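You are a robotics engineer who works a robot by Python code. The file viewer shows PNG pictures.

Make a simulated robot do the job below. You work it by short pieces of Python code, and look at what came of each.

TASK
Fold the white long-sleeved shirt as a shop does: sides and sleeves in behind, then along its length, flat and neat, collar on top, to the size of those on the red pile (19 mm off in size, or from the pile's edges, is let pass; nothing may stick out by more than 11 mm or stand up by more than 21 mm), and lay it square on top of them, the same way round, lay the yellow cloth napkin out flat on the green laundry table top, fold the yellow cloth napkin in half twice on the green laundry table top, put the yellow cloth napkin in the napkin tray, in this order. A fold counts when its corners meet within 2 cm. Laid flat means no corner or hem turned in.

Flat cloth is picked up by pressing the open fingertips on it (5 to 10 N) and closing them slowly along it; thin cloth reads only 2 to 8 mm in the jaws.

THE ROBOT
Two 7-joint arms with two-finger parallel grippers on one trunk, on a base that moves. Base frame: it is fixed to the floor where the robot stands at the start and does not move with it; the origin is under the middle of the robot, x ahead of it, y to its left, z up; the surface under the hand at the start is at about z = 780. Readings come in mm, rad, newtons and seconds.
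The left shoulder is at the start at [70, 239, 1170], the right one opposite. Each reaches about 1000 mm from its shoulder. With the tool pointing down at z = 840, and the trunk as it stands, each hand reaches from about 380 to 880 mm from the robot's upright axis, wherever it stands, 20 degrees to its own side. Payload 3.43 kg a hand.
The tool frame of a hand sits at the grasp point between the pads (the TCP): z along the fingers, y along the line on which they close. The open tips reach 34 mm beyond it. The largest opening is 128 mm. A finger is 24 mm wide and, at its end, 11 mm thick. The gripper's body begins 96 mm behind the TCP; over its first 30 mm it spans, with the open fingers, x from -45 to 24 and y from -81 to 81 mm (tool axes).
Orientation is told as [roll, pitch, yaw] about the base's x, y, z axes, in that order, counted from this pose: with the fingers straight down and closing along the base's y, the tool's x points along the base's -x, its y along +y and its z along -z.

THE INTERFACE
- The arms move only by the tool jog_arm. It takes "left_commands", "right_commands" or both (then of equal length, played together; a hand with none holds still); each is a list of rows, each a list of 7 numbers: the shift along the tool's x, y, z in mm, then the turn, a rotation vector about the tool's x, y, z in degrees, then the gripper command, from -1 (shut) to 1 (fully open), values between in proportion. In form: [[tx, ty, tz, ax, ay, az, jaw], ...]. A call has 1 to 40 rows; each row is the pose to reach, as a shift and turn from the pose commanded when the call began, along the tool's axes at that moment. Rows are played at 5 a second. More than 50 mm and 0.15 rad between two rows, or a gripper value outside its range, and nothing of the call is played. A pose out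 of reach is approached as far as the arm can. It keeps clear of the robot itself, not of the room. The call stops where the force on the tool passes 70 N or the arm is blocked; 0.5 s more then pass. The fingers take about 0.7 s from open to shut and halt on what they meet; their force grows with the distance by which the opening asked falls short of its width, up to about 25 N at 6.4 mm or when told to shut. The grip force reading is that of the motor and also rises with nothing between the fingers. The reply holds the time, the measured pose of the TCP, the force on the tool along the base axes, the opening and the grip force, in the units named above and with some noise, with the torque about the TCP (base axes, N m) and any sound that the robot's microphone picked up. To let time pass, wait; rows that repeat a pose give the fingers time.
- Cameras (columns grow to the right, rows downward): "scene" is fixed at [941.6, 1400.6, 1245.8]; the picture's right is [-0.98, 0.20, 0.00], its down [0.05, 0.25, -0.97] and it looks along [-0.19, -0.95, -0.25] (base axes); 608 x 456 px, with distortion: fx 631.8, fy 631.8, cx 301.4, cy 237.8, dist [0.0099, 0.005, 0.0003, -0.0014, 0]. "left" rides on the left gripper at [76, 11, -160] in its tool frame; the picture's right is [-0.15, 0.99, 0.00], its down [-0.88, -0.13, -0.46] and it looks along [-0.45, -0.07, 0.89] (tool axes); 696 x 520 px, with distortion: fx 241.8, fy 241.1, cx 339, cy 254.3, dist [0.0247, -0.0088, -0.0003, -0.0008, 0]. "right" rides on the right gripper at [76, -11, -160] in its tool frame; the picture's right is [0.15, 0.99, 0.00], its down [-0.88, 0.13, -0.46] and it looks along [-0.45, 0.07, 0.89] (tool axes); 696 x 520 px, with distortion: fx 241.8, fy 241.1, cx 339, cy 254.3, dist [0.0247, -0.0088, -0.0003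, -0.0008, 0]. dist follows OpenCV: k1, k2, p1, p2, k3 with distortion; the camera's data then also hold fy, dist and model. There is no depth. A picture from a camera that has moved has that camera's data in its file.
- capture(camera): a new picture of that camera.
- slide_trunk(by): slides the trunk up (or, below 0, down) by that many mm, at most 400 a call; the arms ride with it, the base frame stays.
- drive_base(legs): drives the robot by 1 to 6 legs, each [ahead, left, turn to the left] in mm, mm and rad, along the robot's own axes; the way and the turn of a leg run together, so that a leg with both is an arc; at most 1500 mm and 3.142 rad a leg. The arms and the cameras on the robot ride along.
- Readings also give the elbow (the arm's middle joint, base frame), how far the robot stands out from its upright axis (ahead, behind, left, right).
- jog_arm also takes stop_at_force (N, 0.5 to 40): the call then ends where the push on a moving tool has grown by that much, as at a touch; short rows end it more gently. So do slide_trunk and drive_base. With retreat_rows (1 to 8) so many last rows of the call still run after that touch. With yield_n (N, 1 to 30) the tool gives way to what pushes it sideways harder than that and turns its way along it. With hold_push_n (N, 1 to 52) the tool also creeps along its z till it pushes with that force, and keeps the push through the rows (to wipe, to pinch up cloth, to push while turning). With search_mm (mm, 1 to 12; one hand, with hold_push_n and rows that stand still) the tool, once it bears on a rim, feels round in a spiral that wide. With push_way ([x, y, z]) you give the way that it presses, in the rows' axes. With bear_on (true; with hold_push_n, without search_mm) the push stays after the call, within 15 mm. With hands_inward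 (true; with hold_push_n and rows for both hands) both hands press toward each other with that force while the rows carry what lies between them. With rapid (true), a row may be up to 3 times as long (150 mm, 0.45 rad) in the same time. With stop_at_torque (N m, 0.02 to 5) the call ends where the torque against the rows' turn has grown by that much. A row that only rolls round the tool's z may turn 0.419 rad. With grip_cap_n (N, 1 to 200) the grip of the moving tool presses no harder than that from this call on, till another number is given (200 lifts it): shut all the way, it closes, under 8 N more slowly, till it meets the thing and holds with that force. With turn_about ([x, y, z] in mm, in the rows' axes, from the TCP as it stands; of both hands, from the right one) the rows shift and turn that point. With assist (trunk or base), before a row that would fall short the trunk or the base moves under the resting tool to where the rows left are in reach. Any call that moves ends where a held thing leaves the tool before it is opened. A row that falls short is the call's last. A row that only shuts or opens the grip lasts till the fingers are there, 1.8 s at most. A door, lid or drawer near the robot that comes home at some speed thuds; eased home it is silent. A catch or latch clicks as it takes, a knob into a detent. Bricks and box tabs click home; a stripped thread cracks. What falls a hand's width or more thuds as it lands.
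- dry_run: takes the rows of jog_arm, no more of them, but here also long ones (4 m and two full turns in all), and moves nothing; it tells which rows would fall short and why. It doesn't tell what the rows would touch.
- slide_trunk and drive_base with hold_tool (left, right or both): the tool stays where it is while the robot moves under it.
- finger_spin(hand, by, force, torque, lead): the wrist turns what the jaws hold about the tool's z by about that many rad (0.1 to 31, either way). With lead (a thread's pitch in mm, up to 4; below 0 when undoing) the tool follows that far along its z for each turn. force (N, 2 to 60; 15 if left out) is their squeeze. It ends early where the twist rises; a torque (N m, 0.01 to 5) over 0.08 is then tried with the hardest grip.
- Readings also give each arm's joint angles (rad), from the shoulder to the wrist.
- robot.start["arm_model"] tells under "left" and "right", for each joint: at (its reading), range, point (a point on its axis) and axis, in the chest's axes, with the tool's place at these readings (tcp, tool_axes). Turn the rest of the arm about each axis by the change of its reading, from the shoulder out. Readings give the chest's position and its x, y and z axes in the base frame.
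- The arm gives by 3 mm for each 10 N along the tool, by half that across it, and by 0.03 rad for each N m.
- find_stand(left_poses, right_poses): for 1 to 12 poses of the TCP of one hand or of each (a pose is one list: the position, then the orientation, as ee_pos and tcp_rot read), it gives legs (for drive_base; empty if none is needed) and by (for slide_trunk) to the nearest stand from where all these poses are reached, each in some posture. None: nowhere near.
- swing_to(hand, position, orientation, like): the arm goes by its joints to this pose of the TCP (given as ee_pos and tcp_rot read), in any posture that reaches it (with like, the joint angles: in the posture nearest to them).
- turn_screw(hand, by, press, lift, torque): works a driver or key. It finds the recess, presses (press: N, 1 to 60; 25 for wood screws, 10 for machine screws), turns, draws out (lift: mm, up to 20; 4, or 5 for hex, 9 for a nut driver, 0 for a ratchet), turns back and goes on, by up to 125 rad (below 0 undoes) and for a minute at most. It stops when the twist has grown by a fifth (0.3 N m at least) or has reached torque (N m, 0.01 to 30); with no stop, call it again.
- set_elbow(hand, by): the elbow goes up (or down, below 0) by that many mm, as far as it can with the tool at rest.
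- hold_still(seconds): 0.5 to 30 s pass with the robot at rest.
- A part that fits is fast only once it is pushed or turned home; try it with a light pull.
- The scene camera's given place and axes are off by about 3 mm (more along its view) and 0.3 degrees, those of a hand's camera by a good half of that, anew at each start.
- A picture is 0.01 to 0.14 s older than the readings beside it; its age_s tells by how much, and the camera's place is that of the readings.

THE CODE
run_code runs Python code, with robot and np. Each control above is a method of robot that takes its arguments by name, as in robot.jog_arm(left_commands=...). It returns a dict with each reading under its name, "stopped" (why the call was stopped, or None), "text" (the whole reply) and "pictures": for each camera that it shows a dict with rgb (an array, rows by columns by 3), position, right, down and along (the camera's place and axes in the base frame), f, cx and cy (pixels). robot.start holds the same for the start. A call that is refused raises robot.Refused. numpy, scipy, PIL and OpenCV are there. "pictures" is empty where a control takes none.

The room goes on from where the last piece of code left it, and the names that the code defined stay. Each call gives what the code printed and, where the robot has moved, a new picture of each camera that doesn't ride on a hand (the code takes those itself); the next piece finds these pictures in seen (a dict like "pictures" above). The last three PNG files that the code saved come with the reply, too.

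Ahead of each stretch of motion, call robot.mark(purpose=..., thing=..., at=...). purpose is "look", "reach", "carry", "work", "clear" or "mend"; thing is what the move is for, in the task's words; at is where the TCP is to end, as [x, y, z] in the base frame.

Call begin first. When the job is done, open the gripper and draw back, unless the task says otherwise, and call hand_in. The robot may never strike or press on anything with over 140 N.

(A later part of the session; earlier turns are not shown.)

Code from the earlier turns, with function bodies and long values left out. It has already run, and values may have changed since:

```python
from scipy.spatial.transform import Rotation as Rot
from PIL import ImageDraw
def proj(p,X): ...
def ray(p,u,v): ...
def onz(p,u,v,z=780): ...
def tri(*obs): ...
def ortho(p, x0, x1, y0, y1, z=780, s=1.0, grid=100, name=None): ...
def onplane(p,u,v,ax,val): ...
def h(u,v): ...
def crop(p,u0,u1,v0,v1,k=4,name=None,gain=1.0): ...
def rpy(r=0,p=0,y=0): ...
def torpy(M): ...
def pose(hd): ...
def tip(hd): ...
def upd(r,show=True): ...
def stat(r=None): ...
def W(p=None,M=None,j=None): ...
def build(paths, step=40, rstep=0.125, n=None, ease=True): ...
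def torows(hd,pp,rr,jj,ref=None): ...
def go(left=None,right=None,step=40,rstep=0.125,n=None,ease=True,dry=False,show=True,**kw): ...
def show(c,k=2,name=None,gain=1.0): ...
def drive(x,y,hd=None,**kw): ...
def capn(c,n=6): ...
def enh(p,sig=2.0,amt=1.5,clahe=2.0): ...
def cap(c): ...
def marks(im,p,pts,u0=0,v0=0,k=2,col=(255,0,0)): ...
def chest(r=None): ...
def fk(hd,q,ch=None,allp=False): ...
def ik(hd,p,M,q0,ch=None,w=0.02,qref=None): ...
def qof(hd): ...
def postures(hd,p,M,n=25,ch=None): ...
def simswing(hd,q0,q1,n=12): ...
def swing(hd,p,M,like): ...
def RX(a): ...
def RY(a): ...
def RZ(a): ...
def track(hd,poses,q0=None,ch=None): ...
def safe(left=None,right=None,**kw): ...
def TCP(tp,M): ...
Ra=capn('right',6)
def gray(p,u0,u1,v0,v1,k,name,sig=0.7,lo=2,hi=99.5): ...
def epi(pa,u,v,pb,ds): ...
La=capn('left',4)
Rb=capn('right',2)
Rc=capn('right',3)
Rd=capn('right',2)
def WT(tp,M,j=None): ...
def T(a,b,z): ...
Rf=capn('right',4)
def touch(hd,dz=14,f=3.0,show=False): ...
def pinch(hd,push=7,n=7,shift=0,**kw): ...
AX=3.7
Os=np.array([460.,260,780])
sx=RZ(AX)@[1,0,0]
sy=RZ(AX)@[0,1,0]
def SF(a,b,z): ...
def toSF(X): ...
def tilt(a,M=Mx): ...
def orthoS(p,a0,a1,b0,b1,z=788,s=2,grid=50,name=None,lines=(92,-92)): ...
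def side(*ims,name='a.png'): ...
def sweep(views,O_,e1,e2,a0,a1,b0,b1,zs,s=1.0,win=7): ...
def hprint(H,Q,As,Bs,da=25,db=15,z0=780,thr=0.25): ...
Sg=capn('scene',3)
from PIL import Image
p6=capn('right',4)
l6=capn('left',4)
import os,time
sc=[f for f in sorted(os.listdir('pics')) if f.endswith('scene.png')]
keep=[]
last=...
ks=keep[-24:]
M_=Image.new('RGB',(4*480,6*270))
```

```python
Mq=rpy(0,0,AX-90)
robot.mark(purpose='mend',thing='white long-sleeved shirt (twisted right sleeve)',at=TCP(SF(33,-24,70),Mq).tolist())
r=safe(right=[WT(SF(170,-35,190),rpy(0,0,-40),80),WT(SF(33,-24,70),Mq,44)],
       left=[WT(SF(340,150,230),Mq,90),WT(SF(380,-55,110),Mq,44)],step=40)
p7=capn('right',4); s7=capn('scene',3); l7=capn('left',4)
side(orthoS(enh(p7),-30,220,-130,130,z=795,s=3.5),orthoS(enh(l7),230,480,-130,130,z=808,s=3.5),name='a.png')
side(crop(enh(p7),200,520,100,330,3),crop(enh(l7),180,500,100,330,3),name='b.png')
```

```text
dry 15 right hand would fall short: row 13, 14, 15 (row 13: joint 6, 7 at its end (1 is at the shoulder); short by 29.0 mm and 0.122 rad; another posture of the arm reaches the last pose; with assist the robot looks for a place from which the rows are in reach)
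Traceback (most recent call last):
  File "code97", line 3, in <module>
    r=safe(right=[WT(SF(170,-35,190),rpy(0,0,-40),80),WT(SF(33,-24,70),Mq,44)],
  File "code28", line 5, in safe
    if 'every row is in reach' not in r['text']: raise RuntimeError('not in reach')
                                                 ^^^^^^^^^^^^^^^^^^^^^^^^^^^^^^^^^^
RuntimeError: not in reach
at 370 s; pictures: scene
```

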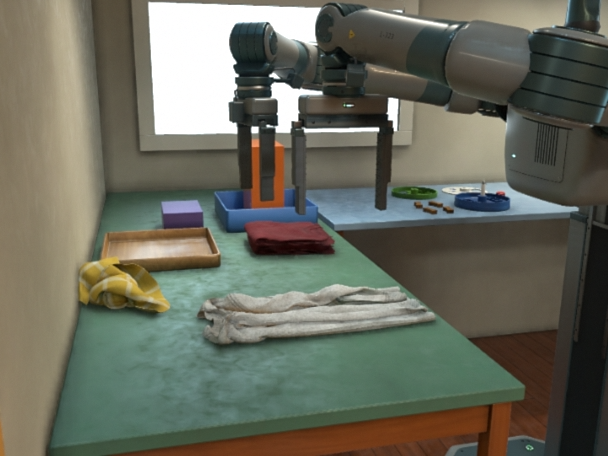

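```python
for y0 in (-75,-68,-60):
    print(y0); go(right=[WT(SF(170,-35,190),rpy(0,0,-30),80),WT(SF(33,-24,70),rpy(0,0,y0),44),WT(SF(33,-24,10),rpy(0,0,y0),44)],dry=True)
print('94->274')
for y1 in (274,262):
  go(right=[WT(SF(170,-35,190),rpy(0,0,50),80),WT(SF(33,-24,70),rpy(0,0,94),44),WT(SF(33,-24,10),rpy(0,0,94),44),WT(SF(170,-35,190),rpy(0,0,150),0),WT(SF(150,-35,190),rpy(0,0,230),0),WT(SF(20,-35,20),rpy(0,0,y1),0)],dry=True)
print('left')
go(left=[WT(SF(100,80,190),Mq,80),WT(SF(33,-24,70),Mq,44),WT(SF(33,-24,10),Mq,44),WT(SF(170,-35,190),rpy(0,0,-20),0),WT(SF(150,-35,190),rpy(0,0,60),0),WT(SF(20,-35,20),rpy(0,0,94),0)],dry=True)
```

```text
-75
dry 15 right hand would fall short: row 12, 13, 14 (row 12: joint 6, 7 at its end (1 is at the shoulder); short by 17.0 mm and 0.087 rad; another posture of the arm reaches the last pose; with assist the robot looks for a place from which the rows are in reach)
-68
dry 14 every row is in reach
-60
dry 13 every row is in reach
94->274
dry 40 right hand would fall short: row 28, 29, 30, 31, 32, 33, 34, 35, 36, 37, 38, 39, 40 (row 28: joint 3, 7 at its end (1 is at the shoulder); short by 3.0 mm and 0.908 rad; another posture of the arm reaches the last pose; with assist the robot looks for a place from which the rows are in reach)
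dry 43 right hand would fall short: row 29, 30, 31, 32, 33, 34, 35, 36, 37, 38, 39, 40 (row 29: joint 3, 7 at its end (1 is at the shoulder); short by 2.0 mm and 0.89 rad; another posture of the arm reaches the last pose; with assist the robot looks for a place from which the rows are in reach)
left
dry 41 left hand would fall short: row 38, 39, 40 (row 38: the arm would meet the robot's body; short by 14.0 mm and 0.035 rad; another posture of the arm reaches the last pose; with assist the robot looks for a place from which the rows are in reach)
at 370 s; pictures: scene
```

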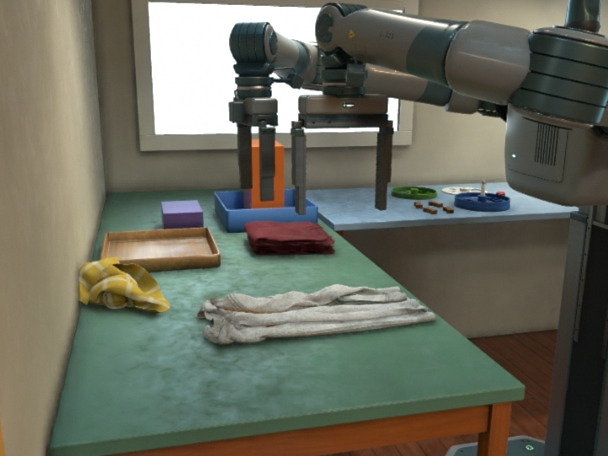

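```python
Mc=rpy(0,0,-69)
r=safe(right=[WT(SF(170,-35,190),rpy(0,0,-30),80),WT(SF(35,-24,70),Mc,44)],
       left=[WT(SF(340,150,230),Mq,90),WT(SF(380,-55,110),Mq,44)],step=40)
p7=capn('right',4); s7=capn('scene',3); l7=capn('left',4)
side(orthoS(enh(p7),-30,220,-130,130,z=795,s=3.5),orthoS(enh(l7),230,480,-130,130,z=808,s=3.5),name='a.png')
side(crop(enh(p7),200,520,100,330,3),crop(enh(l7),180,500,100,330,3),name='b.png')
```

```text
dry 14 right hand would fall short: row 14 (row 14: joint 6, 7 at its end (1 is at the shoulder); short by 9.0 mm and 0.035 rad; another posture of the arm reaches the last pose; with assist the robot looks for a place from which the rows are in reach)
Traceback (most recent call last):
  File "code99", line 2, in <module>
    r=safe(right=[WT(SF(170,-35,190),rpy(0,0,-30),80),WT(SF(35,-24,70),Mc,44)],
  File "code28", line 5, in safe
    if 'every row is in reach' not in r['text']: raise RuntimeError('not in reach')
                                                 ^^^^^^^^^^^^^^^^^^^^^^^^^^^^^^^^^^
RuntimeError: not in reach
at 370 s; pictures: scene
```

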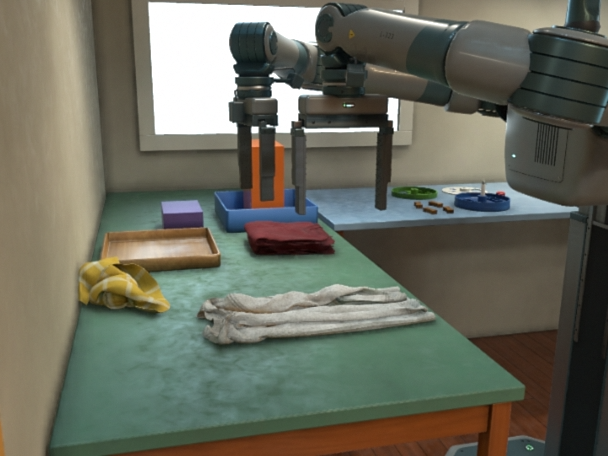

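```python
def lean(deg,M): return Rot.from_rotvec(-np.radians(deg)*sy).as_matrix()@M   # fingers point toward +a
Mc=lean(8,rpy(0,0,-66)); print(Mc[:,2])
r=safe(right=[WT(SF(170,-35,190),rpy(0,0,-30),80),WT(SF(35,-24,70),Mc,44)],
       left=[WT(SF(340,150,230),Mq,90),WT(SF(380,-55,110),Mq,44)],step=40)
p7=capn('right',4); s7=capn('scene',3); l7=capn('left',4)
side(orthoS(enh(p7),-30,220,-130,130,z=795,s=3.5),orthoS(enh(l7),230,480,-130,130,z=808,s=3.5),name='a.png')
side(crop(enh(p7),200,520,100,330,3),crop(enh(l7),180,500,100,330,3),name='b.png')
```

```text
[ 0.13888301  0.00898116 -0.99026807]
dry 14 right hand would fall short: row 13, 14 (row 13: joint 6, 7 at its end (1 is at the shoulder); short by 4.0 mm and 0.017 rad; another posture of the arm reaches the last pose; with assist the robot looks for a place from which the rows are in reach)
Traceback (most recent call last):
  File "code100", line 3, in <module>
    r=safe(right=[WT(SF(170,-35,190),rpy(0,0,-30),80),WT(SF(35,-24,70),Mc,44)],
  File "code28", line 5, in safe
    if 'every row is in reach' not in r['text']: raise RuntimeError('not in reach')
                                                 ^^^^^^^^^^^^^^^^^^^^^^^^^^^^^^^^^^
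RuntimeError: not in reach
at 370 s; pictures: scene
```

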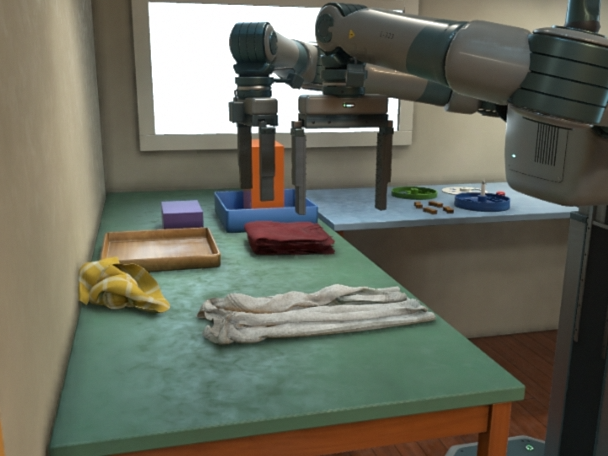

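```python
Mr=rpy(0,0,AX+90)
for y1,ln in ((94,0),(86,0),(80,0),(94,-8),(94,8)):
    print(y1,ln)
    go(left=[WT(SF(100,80,190),Mq,80),WT(SF(33,-24,70),Mq,44),WT(SF(33,-24,10),Mq,44),WT(SF(150,-35,190),rpy(0,0,-20),0),WT(SF(130,-35,190),rpy(0,0,60),0),WT(SF(22,-40,20),lean(ln,rpy(0,0,y1)),0)],
       right=[WT(SF(370,-55,180),rpy(0,0,50),80),WT(SF(378,-60,100),Mr,44),WT(SF(378,-60,30),Mr,44),WT(SF(405,-55,30),Mr,0),WT(SF(405,-55,30),Mr,0),WT(SF(405,-55,30),Mr,0)],dry=True)
```

```text
94 0
dry 44 left hand would fall short: row 38, 39, 40 (row 38: the arm would meet the robot's body; short by 14.0 mm and 0.035 rad; another posture of the arm reaches the last pose; with assist the robot looks for a place from which the rows are in reach)
86 0
dry 44 left hand would fall short: row 38, 39, 40 (row 38: the arm would meet the robot's body; short by 5.0 mm and 0.0 rad; another posture of the arm reaches the last pose; with assist the robot looks for a place from which the rows are in reach)
80 0
dry 44 left hand would fall short: row 39, 40 (row 39: the arm would meet the robot's body; short by 43.0 mm and 0.052 rad; another posture of the arm reaches the last pose; with assist the robot looks for a place from which the rows are in reach)
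94 -8
dry 44 left hand would fall short: row 40 (row 40: joint 3, 7 at its end (1 is at the shoulder); short by 7.0 mm and 0.017 rad; another posture of the arm reaches the last pose; with assist the robot looks for a place from which the rows are in reach)
94 8
dry 44 left hand would fall short: row 38, 39, 40 (row 38: the arm would meet the robot's body; short by 52.0 mm and 0.122 rad; another posture of the arm reaches the last pose; with assist the robot looks for a place from which the rows are in reach)
at 370 s; pictures: scene
```

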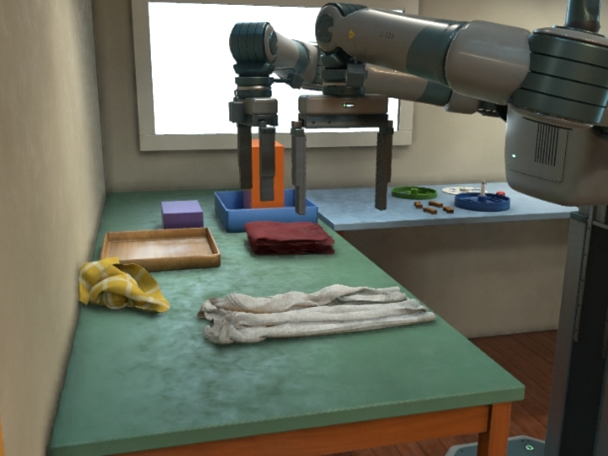

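```python
for da,db in ((50,0),(80,0),(50,-60),(30,-100)):
    print(da,db); S_=lambda a,b,z: SF(a+da,b+db,z)
    go(right=[WT(S_(170,-35,190),rpy(0,0,-30),80),WT(S_(35,-24,70),Mq,44),WT(S_(35,-24,10),Mq,44),WT(S_(150,-35,190),rpy(0,0,-20),0),WT(S_(130,-35,190),rpy(0,0,60),0),WT(S_(20,-40,20),Mr,0)],
       left=[WT(S_(340,150,230),Mq,90),WT(S_(380,-55,110),Mq,44),WT(S_(380,-60,30),Mq,44),WT(S_(408,-55,30),Mq,0),WT(S_(408,-55,30),Mq,0),WT(S_(408,-55,30),Mq,0)],dry=True)
```

```text
50 0
dry 46 left hand would fall short: row 13, 14, 15, 16, 17, 18, 19, 20, 21, 22, 23, 24, 25, 26, 27, 28, 29, 30, 31, 32, 33, 34, 35, 36, 37, 38, 39, 40 (row 13: the arm is stretched; short by 19.0 mm and 0.0 rad; no clear posture reaches the last pose from here; it does with the base 200.0 mm ahead and 0.0 to the left; it does with the tool turned by [0.035, -0.524, 0.0] rad about the base axes; with assist the robot looks for a place from which the rows are in reach)
right hand would fall short: row 12, 13, 14, 15, 20, 21, 23, 24 (row 12: joint 6, 7 at its end (1 is at the shoulder); short by 8.0 mm and 0.052 rad; another posture of the arm reaches the last pose; with assist the robot looks for a place from which the rows are in reach)
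80 0
dry 46 left hand would fall short: row 11, 12, 13, 14, 15, 16, 17, 18, 19, 20, 21, 22, 23, 24, 25, 26, 27, 28, 29, 30, 31, 32, 33, 34, 35, 36, 37, 38, 39, 40 (row 11: the arm is stretched; short by 47.0 mm and 0.0 rad; no clear posture reaches the last pose from here; it does with the base 200.0 mm ahead and 0.0 to the left; with assist the robot looks for a place from which the rows are in reach)
right hand would fall short: row 13, 14 (row 13: joint 6, 7 at its end (1 is at the shoulder); short by 10.0 mm and 0.052 rad; another posture of the arm reaches the last pose; with assist the robot looks for a place from which the rows are in reach)
50 -60
dry 46 left hand would fall short: row 11, 12, 13, 14, 15, 16, 17, 18, 19, 20, 21, 22, 23, 24, 25, 26, 27, 28, 29, 30, 31, 32, 33, 34, 35, 36, 37, 38, 39, 40 (row 11: the arm is stretched; short by 29.0 mm and 0.0 rad; no clear posture reaches the last pose from here; it does with the base 200.0 mm ahead and 0.0 to the left; with assist the robot looks for a place from which the rows are in reach)
right hand would fall short: row 13, 14 (row 13: joint 6, 7 at its end (1 is at the shoulder); short by 13.0 mm and 0.087 rad; another posture of the arm reaches the last pose; with assist the robot looks for a place from which the rows are in reach)
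30 -100
dry 46 left hand would fall short: row 11, 12, 13, 14, 15, 16, 17, 18, 19, 20, 21, 22, 23, 24, 25, 26, 27, 28, 29, 30, 31, 32, 33, 34, 35, 36, 37, 38, 39, 40 (row 11: joint 2 at its end (1 is at the shoulder); short by 29.0 mm and 0.0 rad; no clear posture reaches the last pose from here; it does with the base 200.0 mm ahead and 0.0 to the left; with assist the robot looks for a place from which the rows are in reach)
right hand would fall short: row 13, 14 (row 13: joint 6, 7 at its end (1 is at the shoulder); short by 13.0 mm and 0.087 rad; another posture of the arm reaches the last pose; with assist the robot looks for a place from which the rows are in reach)
at 370 s; pictures: scene
```

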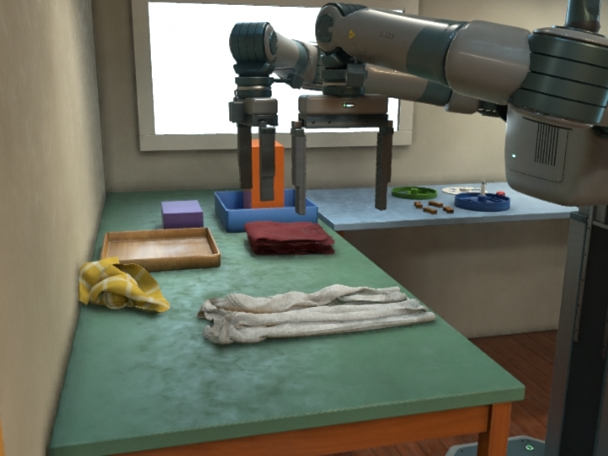

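```python
Mc=rpy(0,0,-57)
r=safe(right=[WT(SF(170,-35,190),rpy(0,0,-25),80),WT(SF(35,-30,70),Mc,44)],
       left=[WT(SF(340,150,230),Mq,90),WT(SF(378,-55,105),Mq,44)],step=40)
p7=capn('right',4); s7=capn('scene',3); l7=capn('left',4)
side(orthoS(enh(p7),-30,220,-130,130,z=795,s=3.5),orthoS(enh(l7),230,480,-130,130,z=808,s=3.5),name='a.png')
side(crop(enh(p7),200,520,100,330,3),crop(enh(l7),180,500,100,330,3),name='b.png')
```

```text
dry 13 every row is in reach
t 374.0 stopped: None base [106.2, 247.8, 0.044] chestz 1199.2
  left [840.8, 229.1, 916.6] [-0.1, -0.2, -86.2] F [0.0, -0.3, 0.8] open 44.3 gf 0.1 elb [591.2, 462.1, 1168.9]
  right [497.0, 230.9, 884.2] [0.1, 0.0, -57.2] F [0.1, -0.3, -0.1] open 44.4 gf 0.0 elb [600.4, -88.9, 1153.2]
  > left joints allow a turn about the tool's z of: [2.269, -3.665]
  > right joints allow a turn about the tool's z of: [0.0, -5.934]
at 374 s; pictures: scene, a.png, b.png
```

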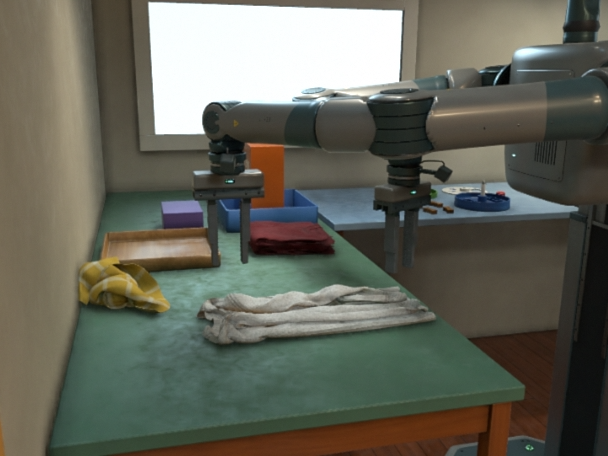

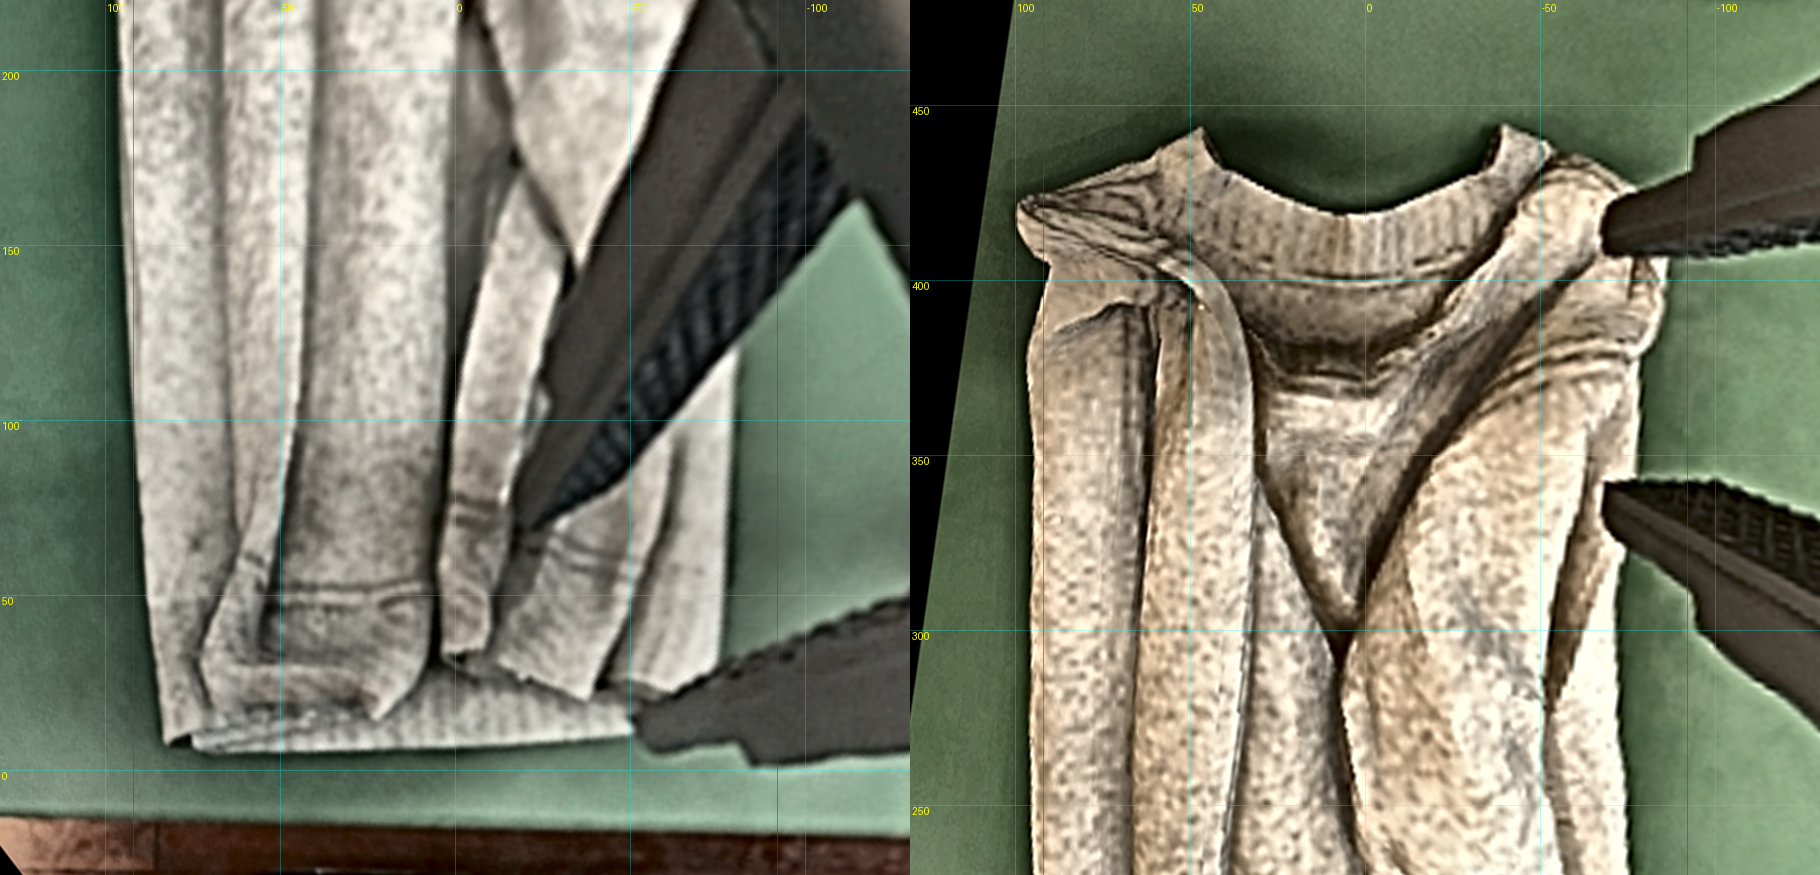

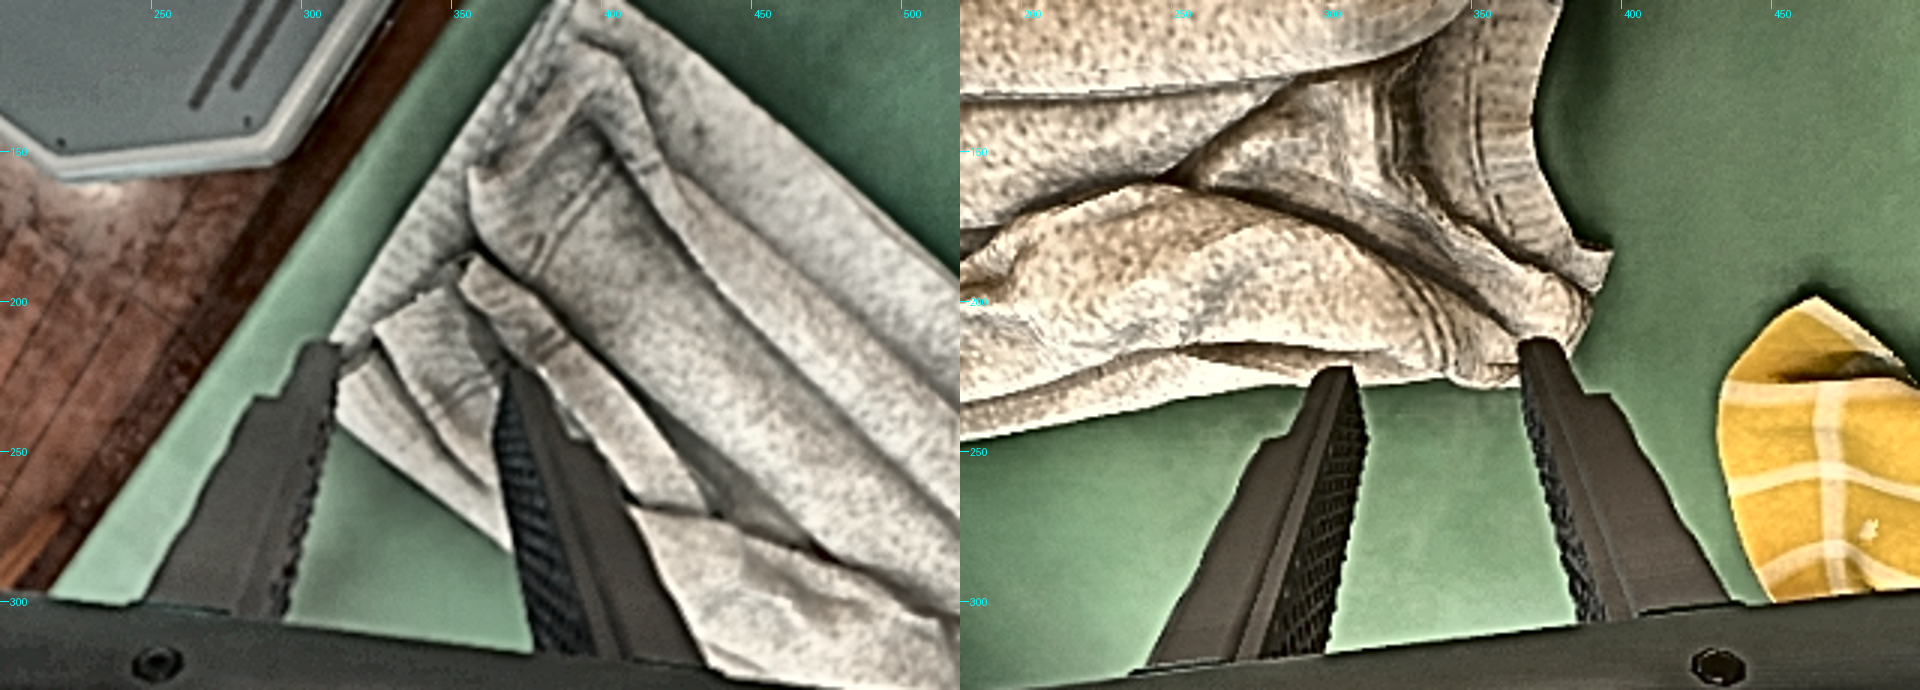

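```python
H,Q,As,Bs=sweep([p7,l6],Os,sx,sy,0,110,-90,30,np.arange(778,825,1.0),win=4)
hprint(H,Q,As,Bs,da=10,db=5)
H,Q,As,Bs=sweep([l7,p6],Os,sx,sy,280,450,-100,20,np.arange(778,835,1.0),win=4)
hprint(H,Q,As,Bs,da=10,db=5)
side(crop(enh(p7),300,400,160,260,8),crop(enh(s7),365,425,275,315,14),name='a.png')
for z in (790,795,800,805):
    X=onz(p7,325,209.3,z); print(z,toSF(X),proj(s7,X))
```

```text
30   25   20   15   10    5    0   -5  -10  -15  -20  -25  -30  -35  -40  -45  -50  -55  -60  -65  -70  -75  -80  -85
  110   18   18   18   16   14   16   19   22   24   22   -1   23   21   11   10   10    .   -2   -2   41   18   15   15   16
  100   17   17   17   17   16   17   20   22   44   20   -1   15   14   13   13   16   15   12    .   22   17   15   16   16
   90   17   17   17   17   17   18   20   22   44   20   19   19   18   26   26   24   25   25   27   24   19   17   17   16
   80    4    4    4    2   18   19   20   24   24   24   24   22    8   32   29   29   28   26    .   -2    1   16   17   16
   70    4    4    4   18   19   20   24   -2   25   24   23   42   41   17   15   15   24   24   25   23   19   17   18   15
   60   27   18   17   19   21   23   24   23   22   22   23   23   23   18   19   21   22   23   23   21   18   18   18   15
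   50   37   36   36   19   20   21   22   21   21   20   20   21   20   18   19   19   20   22   22   20   18   18   20   16
   40    .   -2   -2   18   18   19   19   20   32   20   21   21    3    3   18   18   20   22   22   20   18   19   22   25
   30    9    9    .    .    .   18   29    .    .   37   35   31   20   19   19   21   26   25   22   20   19   19   16   12
   20   11   13   14    .    7   43   43    .    .   -2   -2   -2   -2   37   35   31   28   29   32   32   29   24   20   25
   10    0    1    1    1    1    1    1    .    .    .    .   11   11   43   10   10    9   19   13   17   19   18   44   42
        20   15   10    5    0   -5  -10  -15  -20  -25  -30  -35  -40  -45  -50  -55  -60  -65  -70  -75  -80  -85  -90  -95
  450   47   50   50   47   52    4    4    1    5    9   17   14    7    4    2   -2   23    4   -2   -2   22   19    8    2
  440    .    .   54   54   54    .    .   31   24   14   14   11    9    7    3    2   30    9    6    1   -2   -2   17   15
  430    4    4    4    .    .    9    7    3    1   -1   -2    0    7    8    7    6    6    7    1   -1   -2   38   23   15
  420   -2   -2   -2    5    7    6    1   -1   -2   -1    8   13   11   10    8    7   10   13    7    3   42   34   23   13
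  410    0   -1    0    2    4    4    1   -1   24   18   15   13   11   10    8    8   10   10    9    7    2   54   51   14
  400   -2   -2   -1   -1    0    1    4    .   18   13   11   10   10    9   10    9    7    6    6    6   15   17   15   12
  390    2    3    2    1    1    3    7    8   10   10   10    8   11   11    8    2   38   44   15   16   18   17   16   15
  380    8    7    4    3    5    7    9    9    9    8    7   15   14   10    5   -1   31   29   51   14   12    9   10    9
  370   16   15   15   18   18   16   12    7   41   38   35   14   13   12    .   31   46   32   48   48    7    4    3    2
  360   14   13   13   14   16   14    9   38   35   18   17   16   17   25   53   34   31   28   51   51   10    7    6    4
  350    5    5    7    6    5    5   35   16   15   15   15   15   19   26   31   33   31   27   24   17   11    9    7    2
  340    7    7    5    3    1   24   19   16   14   14   19   21   23   26   42   30   27   48   51    .    9   10   44   39
  330    2    3    5    5   26   20   17   16   16   21   20   21   22   24   26   24   22   19    .    .    .   -2   -2    .
  320   -2   -2    4   28   19   15   14   15   25   25   24   23   23   24   24   22   20   18   16   16   14   11   -2   44
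  310   -2    7   13   19   16   13   10   31   30   26   24   24   24   25   23   21   20   19   17   14   13   10    .    .
  300   15   20   22   20   18   17   22   32   34   34   34   32   29   26   22   21   20   22   18   13   11    9    3   -1
  290   34   20   17   14   13   14   29   33   38   38   37   36   34   24   23   22   22   21   16   11   10    9    2   -1
790 [ 22.4 -38.9  10. ] [401.25407509 298.51034822]
795 [ 21.8 -37.6  15. ] [401.89033066 296.43534793]
800 [ 21.1 -36.2  20. ] [402.57443738 294.34976241]
805 [ 20.5 -34.9  25. ] [403.21532649 292.25997823]
at 374 s; pictures: a.png
```

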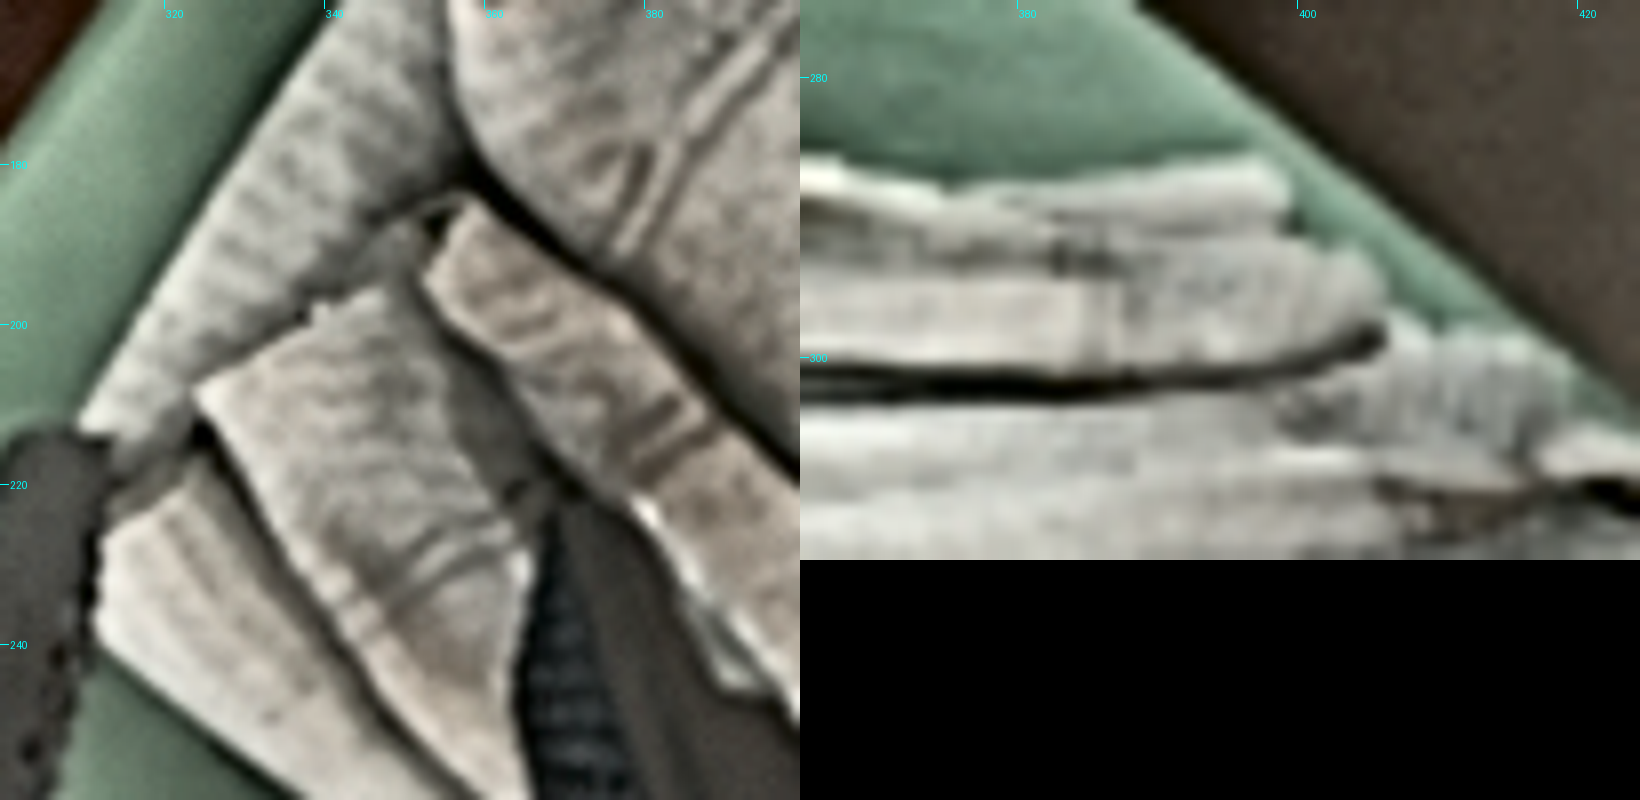

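```python
robot.mark(purpose='mend',thing='white long-sleeved shirt (twisted right sleeve)',at=TCP(SF(31,-33,15),Mc).tolist())
r=safe(right=[WT(SF(31,-33,45),Mc,32),WT(SF(31,-33,15.5),Mc,32)],step=18)
print(toSF(tip('right')))
p1=capn('right',2)
r=go(right=[WT(SF(31,-33,15.5),Mc,0)],n=6,ease=False)
r=go(right=[WT(SF(42,-33,55),rpy(0,0,-52),0)],step=18)
p2=capn('right',3); s2=capn('scene',3)
side(crop(enh(p1),240,460,120,330,4),crop(enh(p2),240,460,120,330,4),name='a.png')
crop(enh(s2),180,450,250,360,5,'s.png')
```

```text
dry 5 every row is in reach
t 375.6 stopped: None base [106.2, 247.8, 0.044] chestz 1196.9
  left [840.8, 229.2, 916.6] [-0.1, -0.2, -86.2] F [0.0, -0.1, 0.5] open 44.3 gf 0.1 elb [591.2, 462.1, 1168.9]
  right [491.9, 230.6, 830.8] [-0.1, 0.3, -56.7] F [-0.6, 0.2, 0.1] open 32.5 gf 0.0 elb [589.2, -93.0, 1115.3]
  > right joints allow a turn about the tool's z of: [0.175, -6.283]
[ 29.7 -31.3  16.8]
t 377.0 stopped: None base [106.2, 247.8, 0.044] chestz 1196.9
  left [840.7, 229.0, 916.5] [-0.1, -0.2, -86.2] F [-0.7, -0.2, -0.2] open 44.3 gf 0.0 elb [591.2, 462.1, 1168.9]
  right [494.1, 228.7, 829.9] [0.2, 0.2, -57.2] F [0.8, -0.6, 0.3] open 1.8 gf 24.9 elb [593.2, -93.1, 1114.6]
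  > right joints allow a turn about the tool's z of: [0.175, -6.283]
t 378.1 stopped: None base [106.2, 247.8, 0.044] chestz 1200.8
  left [840.7, 229.2, 916.6] [-0.1, -0.2, -86.2] F [-0.3, -0.6, -0.2] open 44.3 gf 0.1 elb [591.1, 465.5, 1169.2]
  right [503.7, 230.9, 868.1] [-0.2, -0.3, -52.1] F [0.1, -1.0, -0.5] open 1.8 gf 24.9 elb [598.7, -87.8, 1148.1]
  > right joints allow a turn about the tool's z of: [0.175, -5.934]
at 378 s; pictures: scene, a.png, s.png
```

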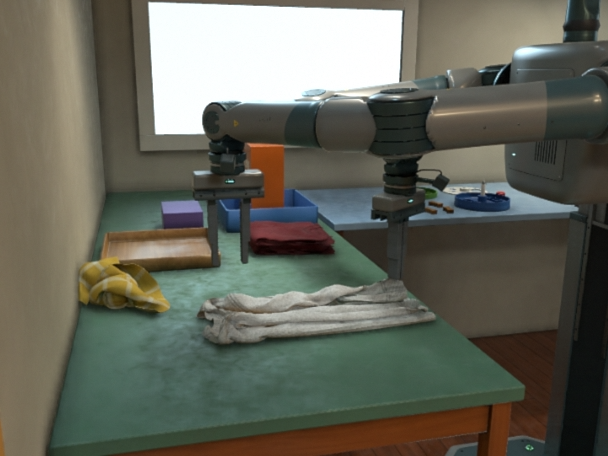

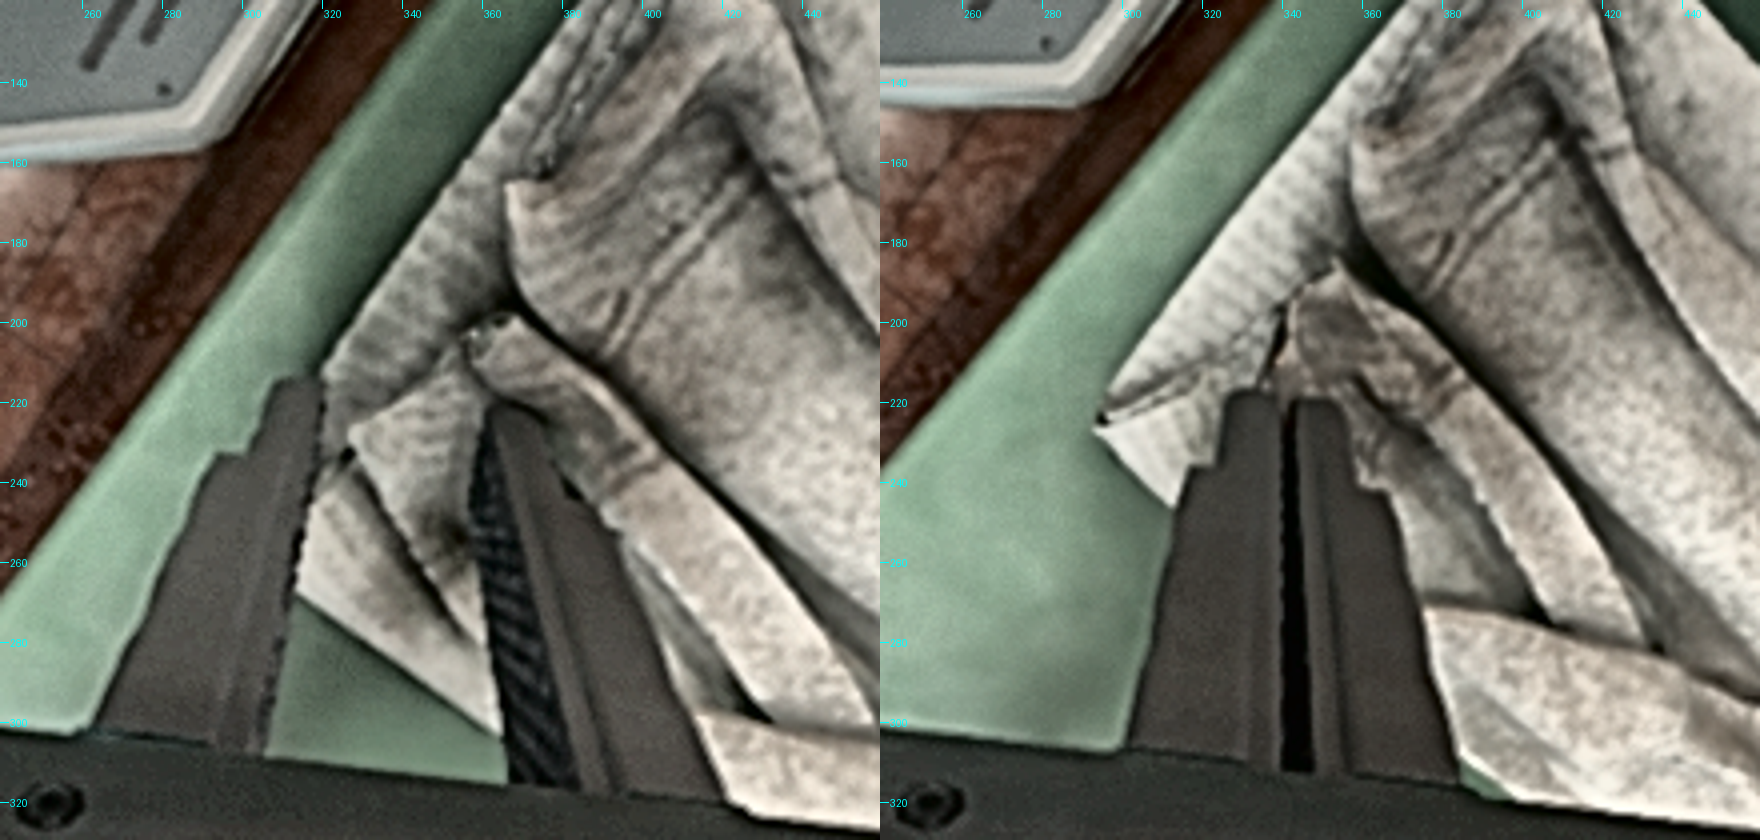

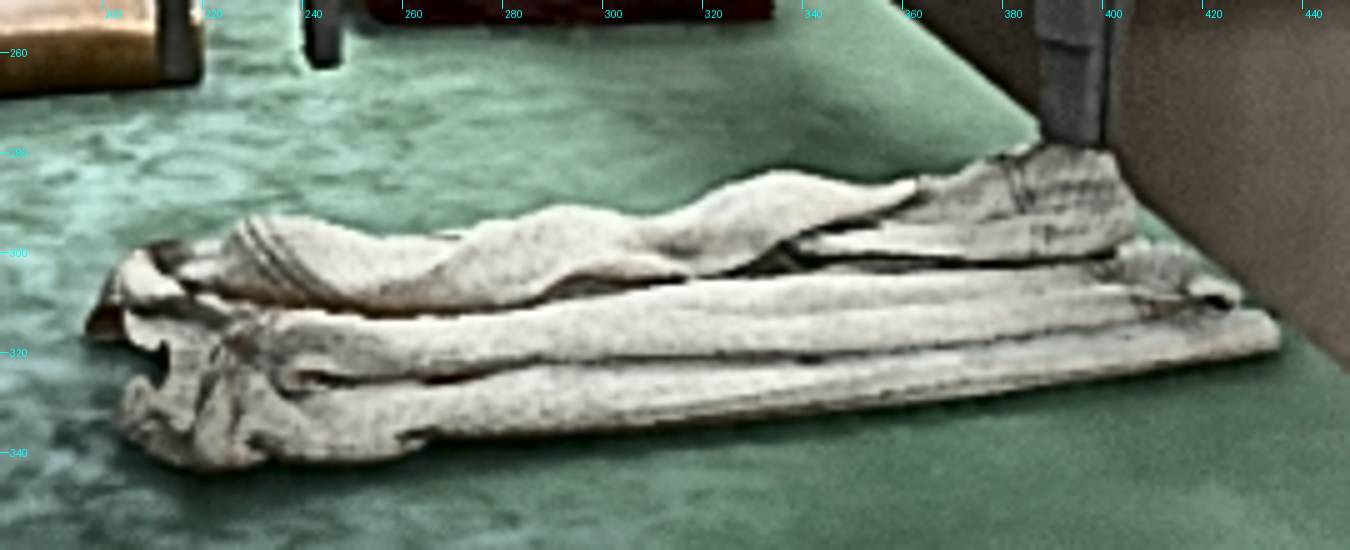

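```python
r=safe(right=[WT(SF(80,-28,130),rpy(0,0,-20),0),WT(SF(125,-22,195),rpy(0,0,60),0)],step=30)
p3=capn('right',3); s3=capn('scene',3); l3=capn('left',3)
side(crop(enh(p3),150,550,50,330,2),crop(enh(l3),0,420,30,330,2),name='a.png')
crop(enh(s3),180,450,180,360,5,'s.png')
```

```text
dry 17 every row is in reach
t 382.0 stopped: None base [106.2, 247.8, 0.044] chestz 1194.7
  left [840.7, 229.0, 916.5] [-0.1, -0.2, -86.2] F [-0.1, 0.8, 0.3] open 44.3 gf 0.0 elb [587.5, 462.8, 1164.4]
  right [585.4, 245.8, 1009.9] [0.1, 0.0, 60.0] F [0.0, -0.7, -0.1] open 1.7 gf 25.0 elb [598.6, -93.5, 1243.2]
  > right joints allow a turn about the tool's z of: [2.269, -3.665]
at 382 s; pictures: scene, a.png, s.png
```

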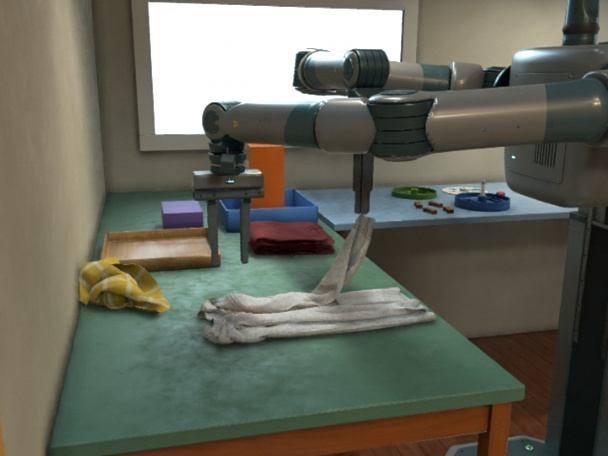

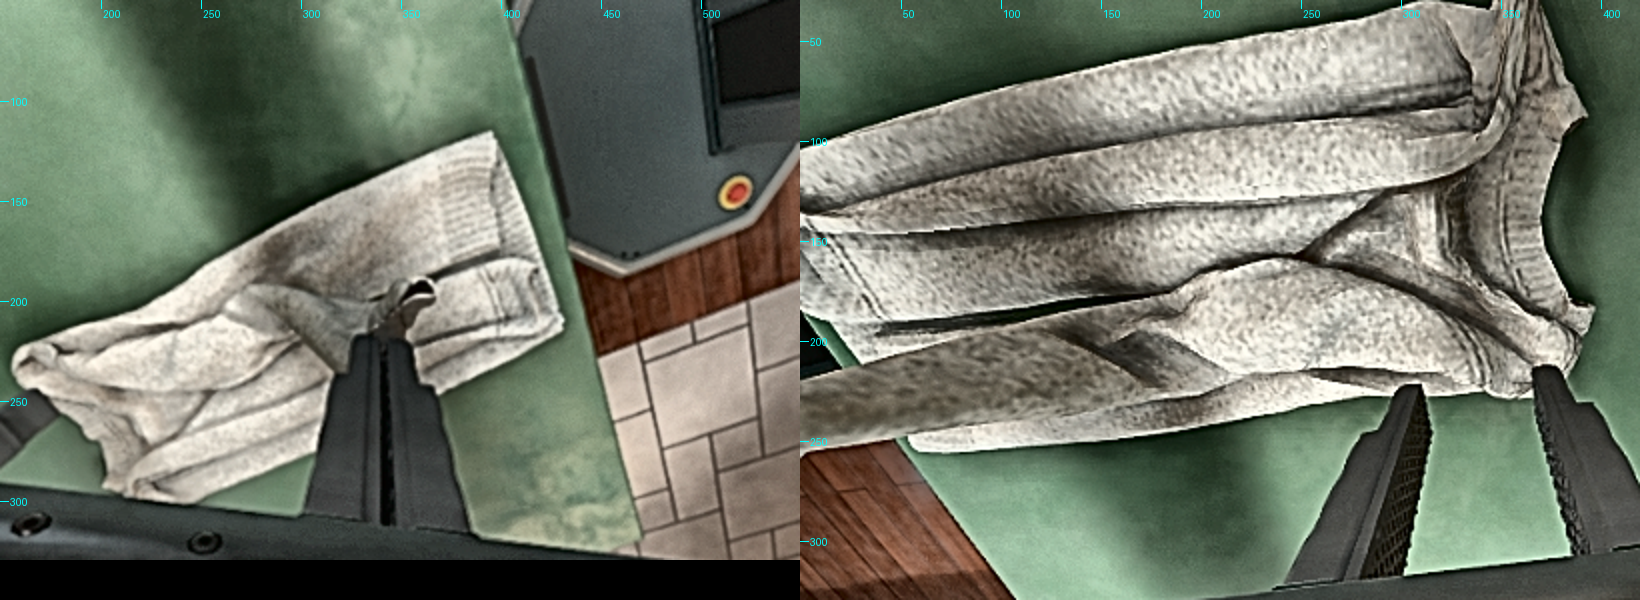

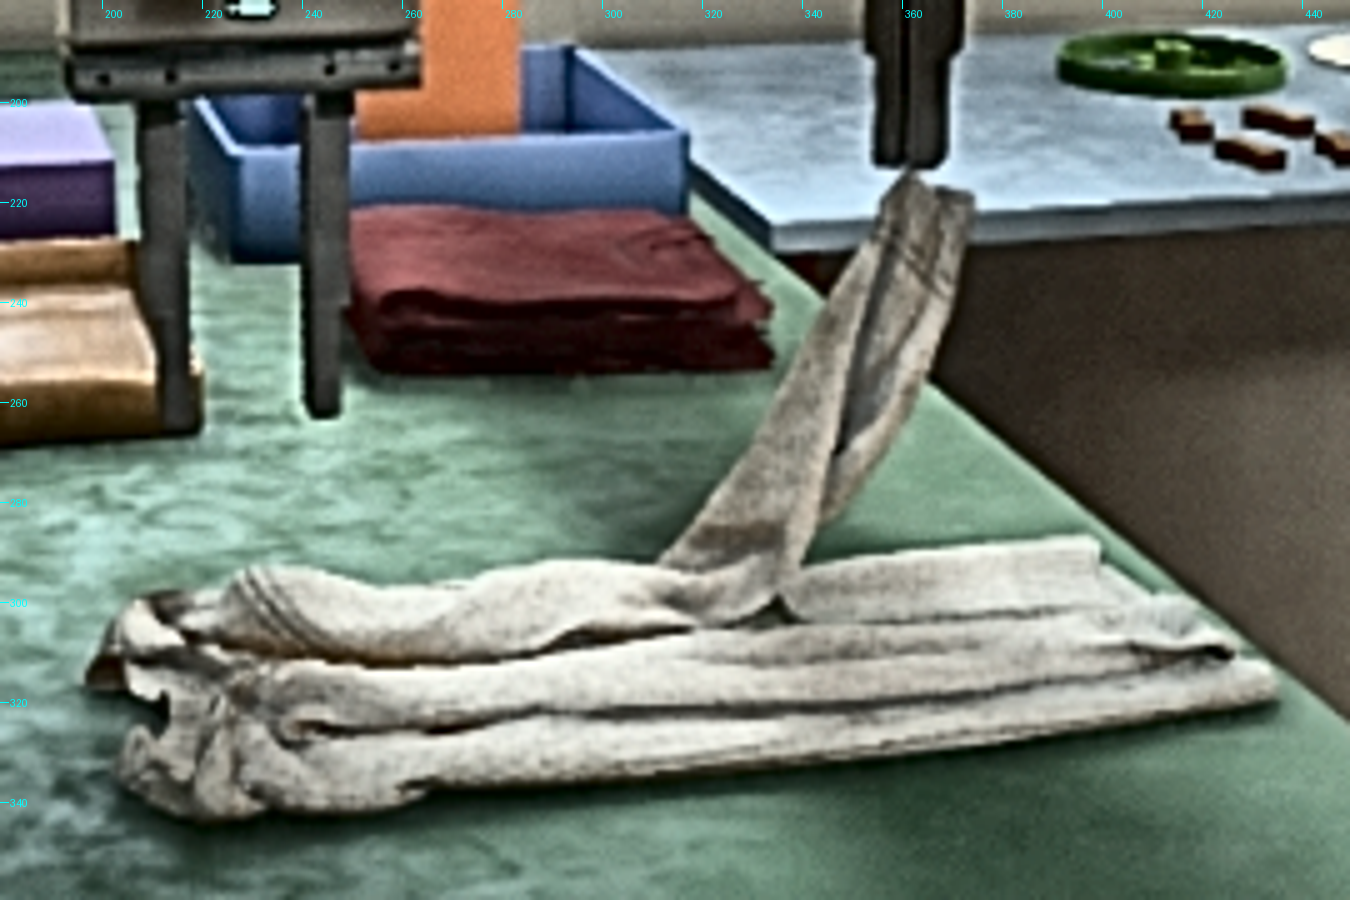

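```python
s3=capn('scene',8); p3=capn('right',8); l3=capn('left',8)
side(crop(enh(s3,1.5,1.0),295,385,205,315,10),crop(enh(p3,1.5,1.0),255,385,170,260,8),name='a.png')
crop(enh(l3,2,0.7),0,300,130,330,5,'b.png')
orthoS(enh(p3),-20,480,-130,130,z=792,s=2.6,name='c.png')
```

```text
at 382 s; pictures: a.png, b.png, c.png
```

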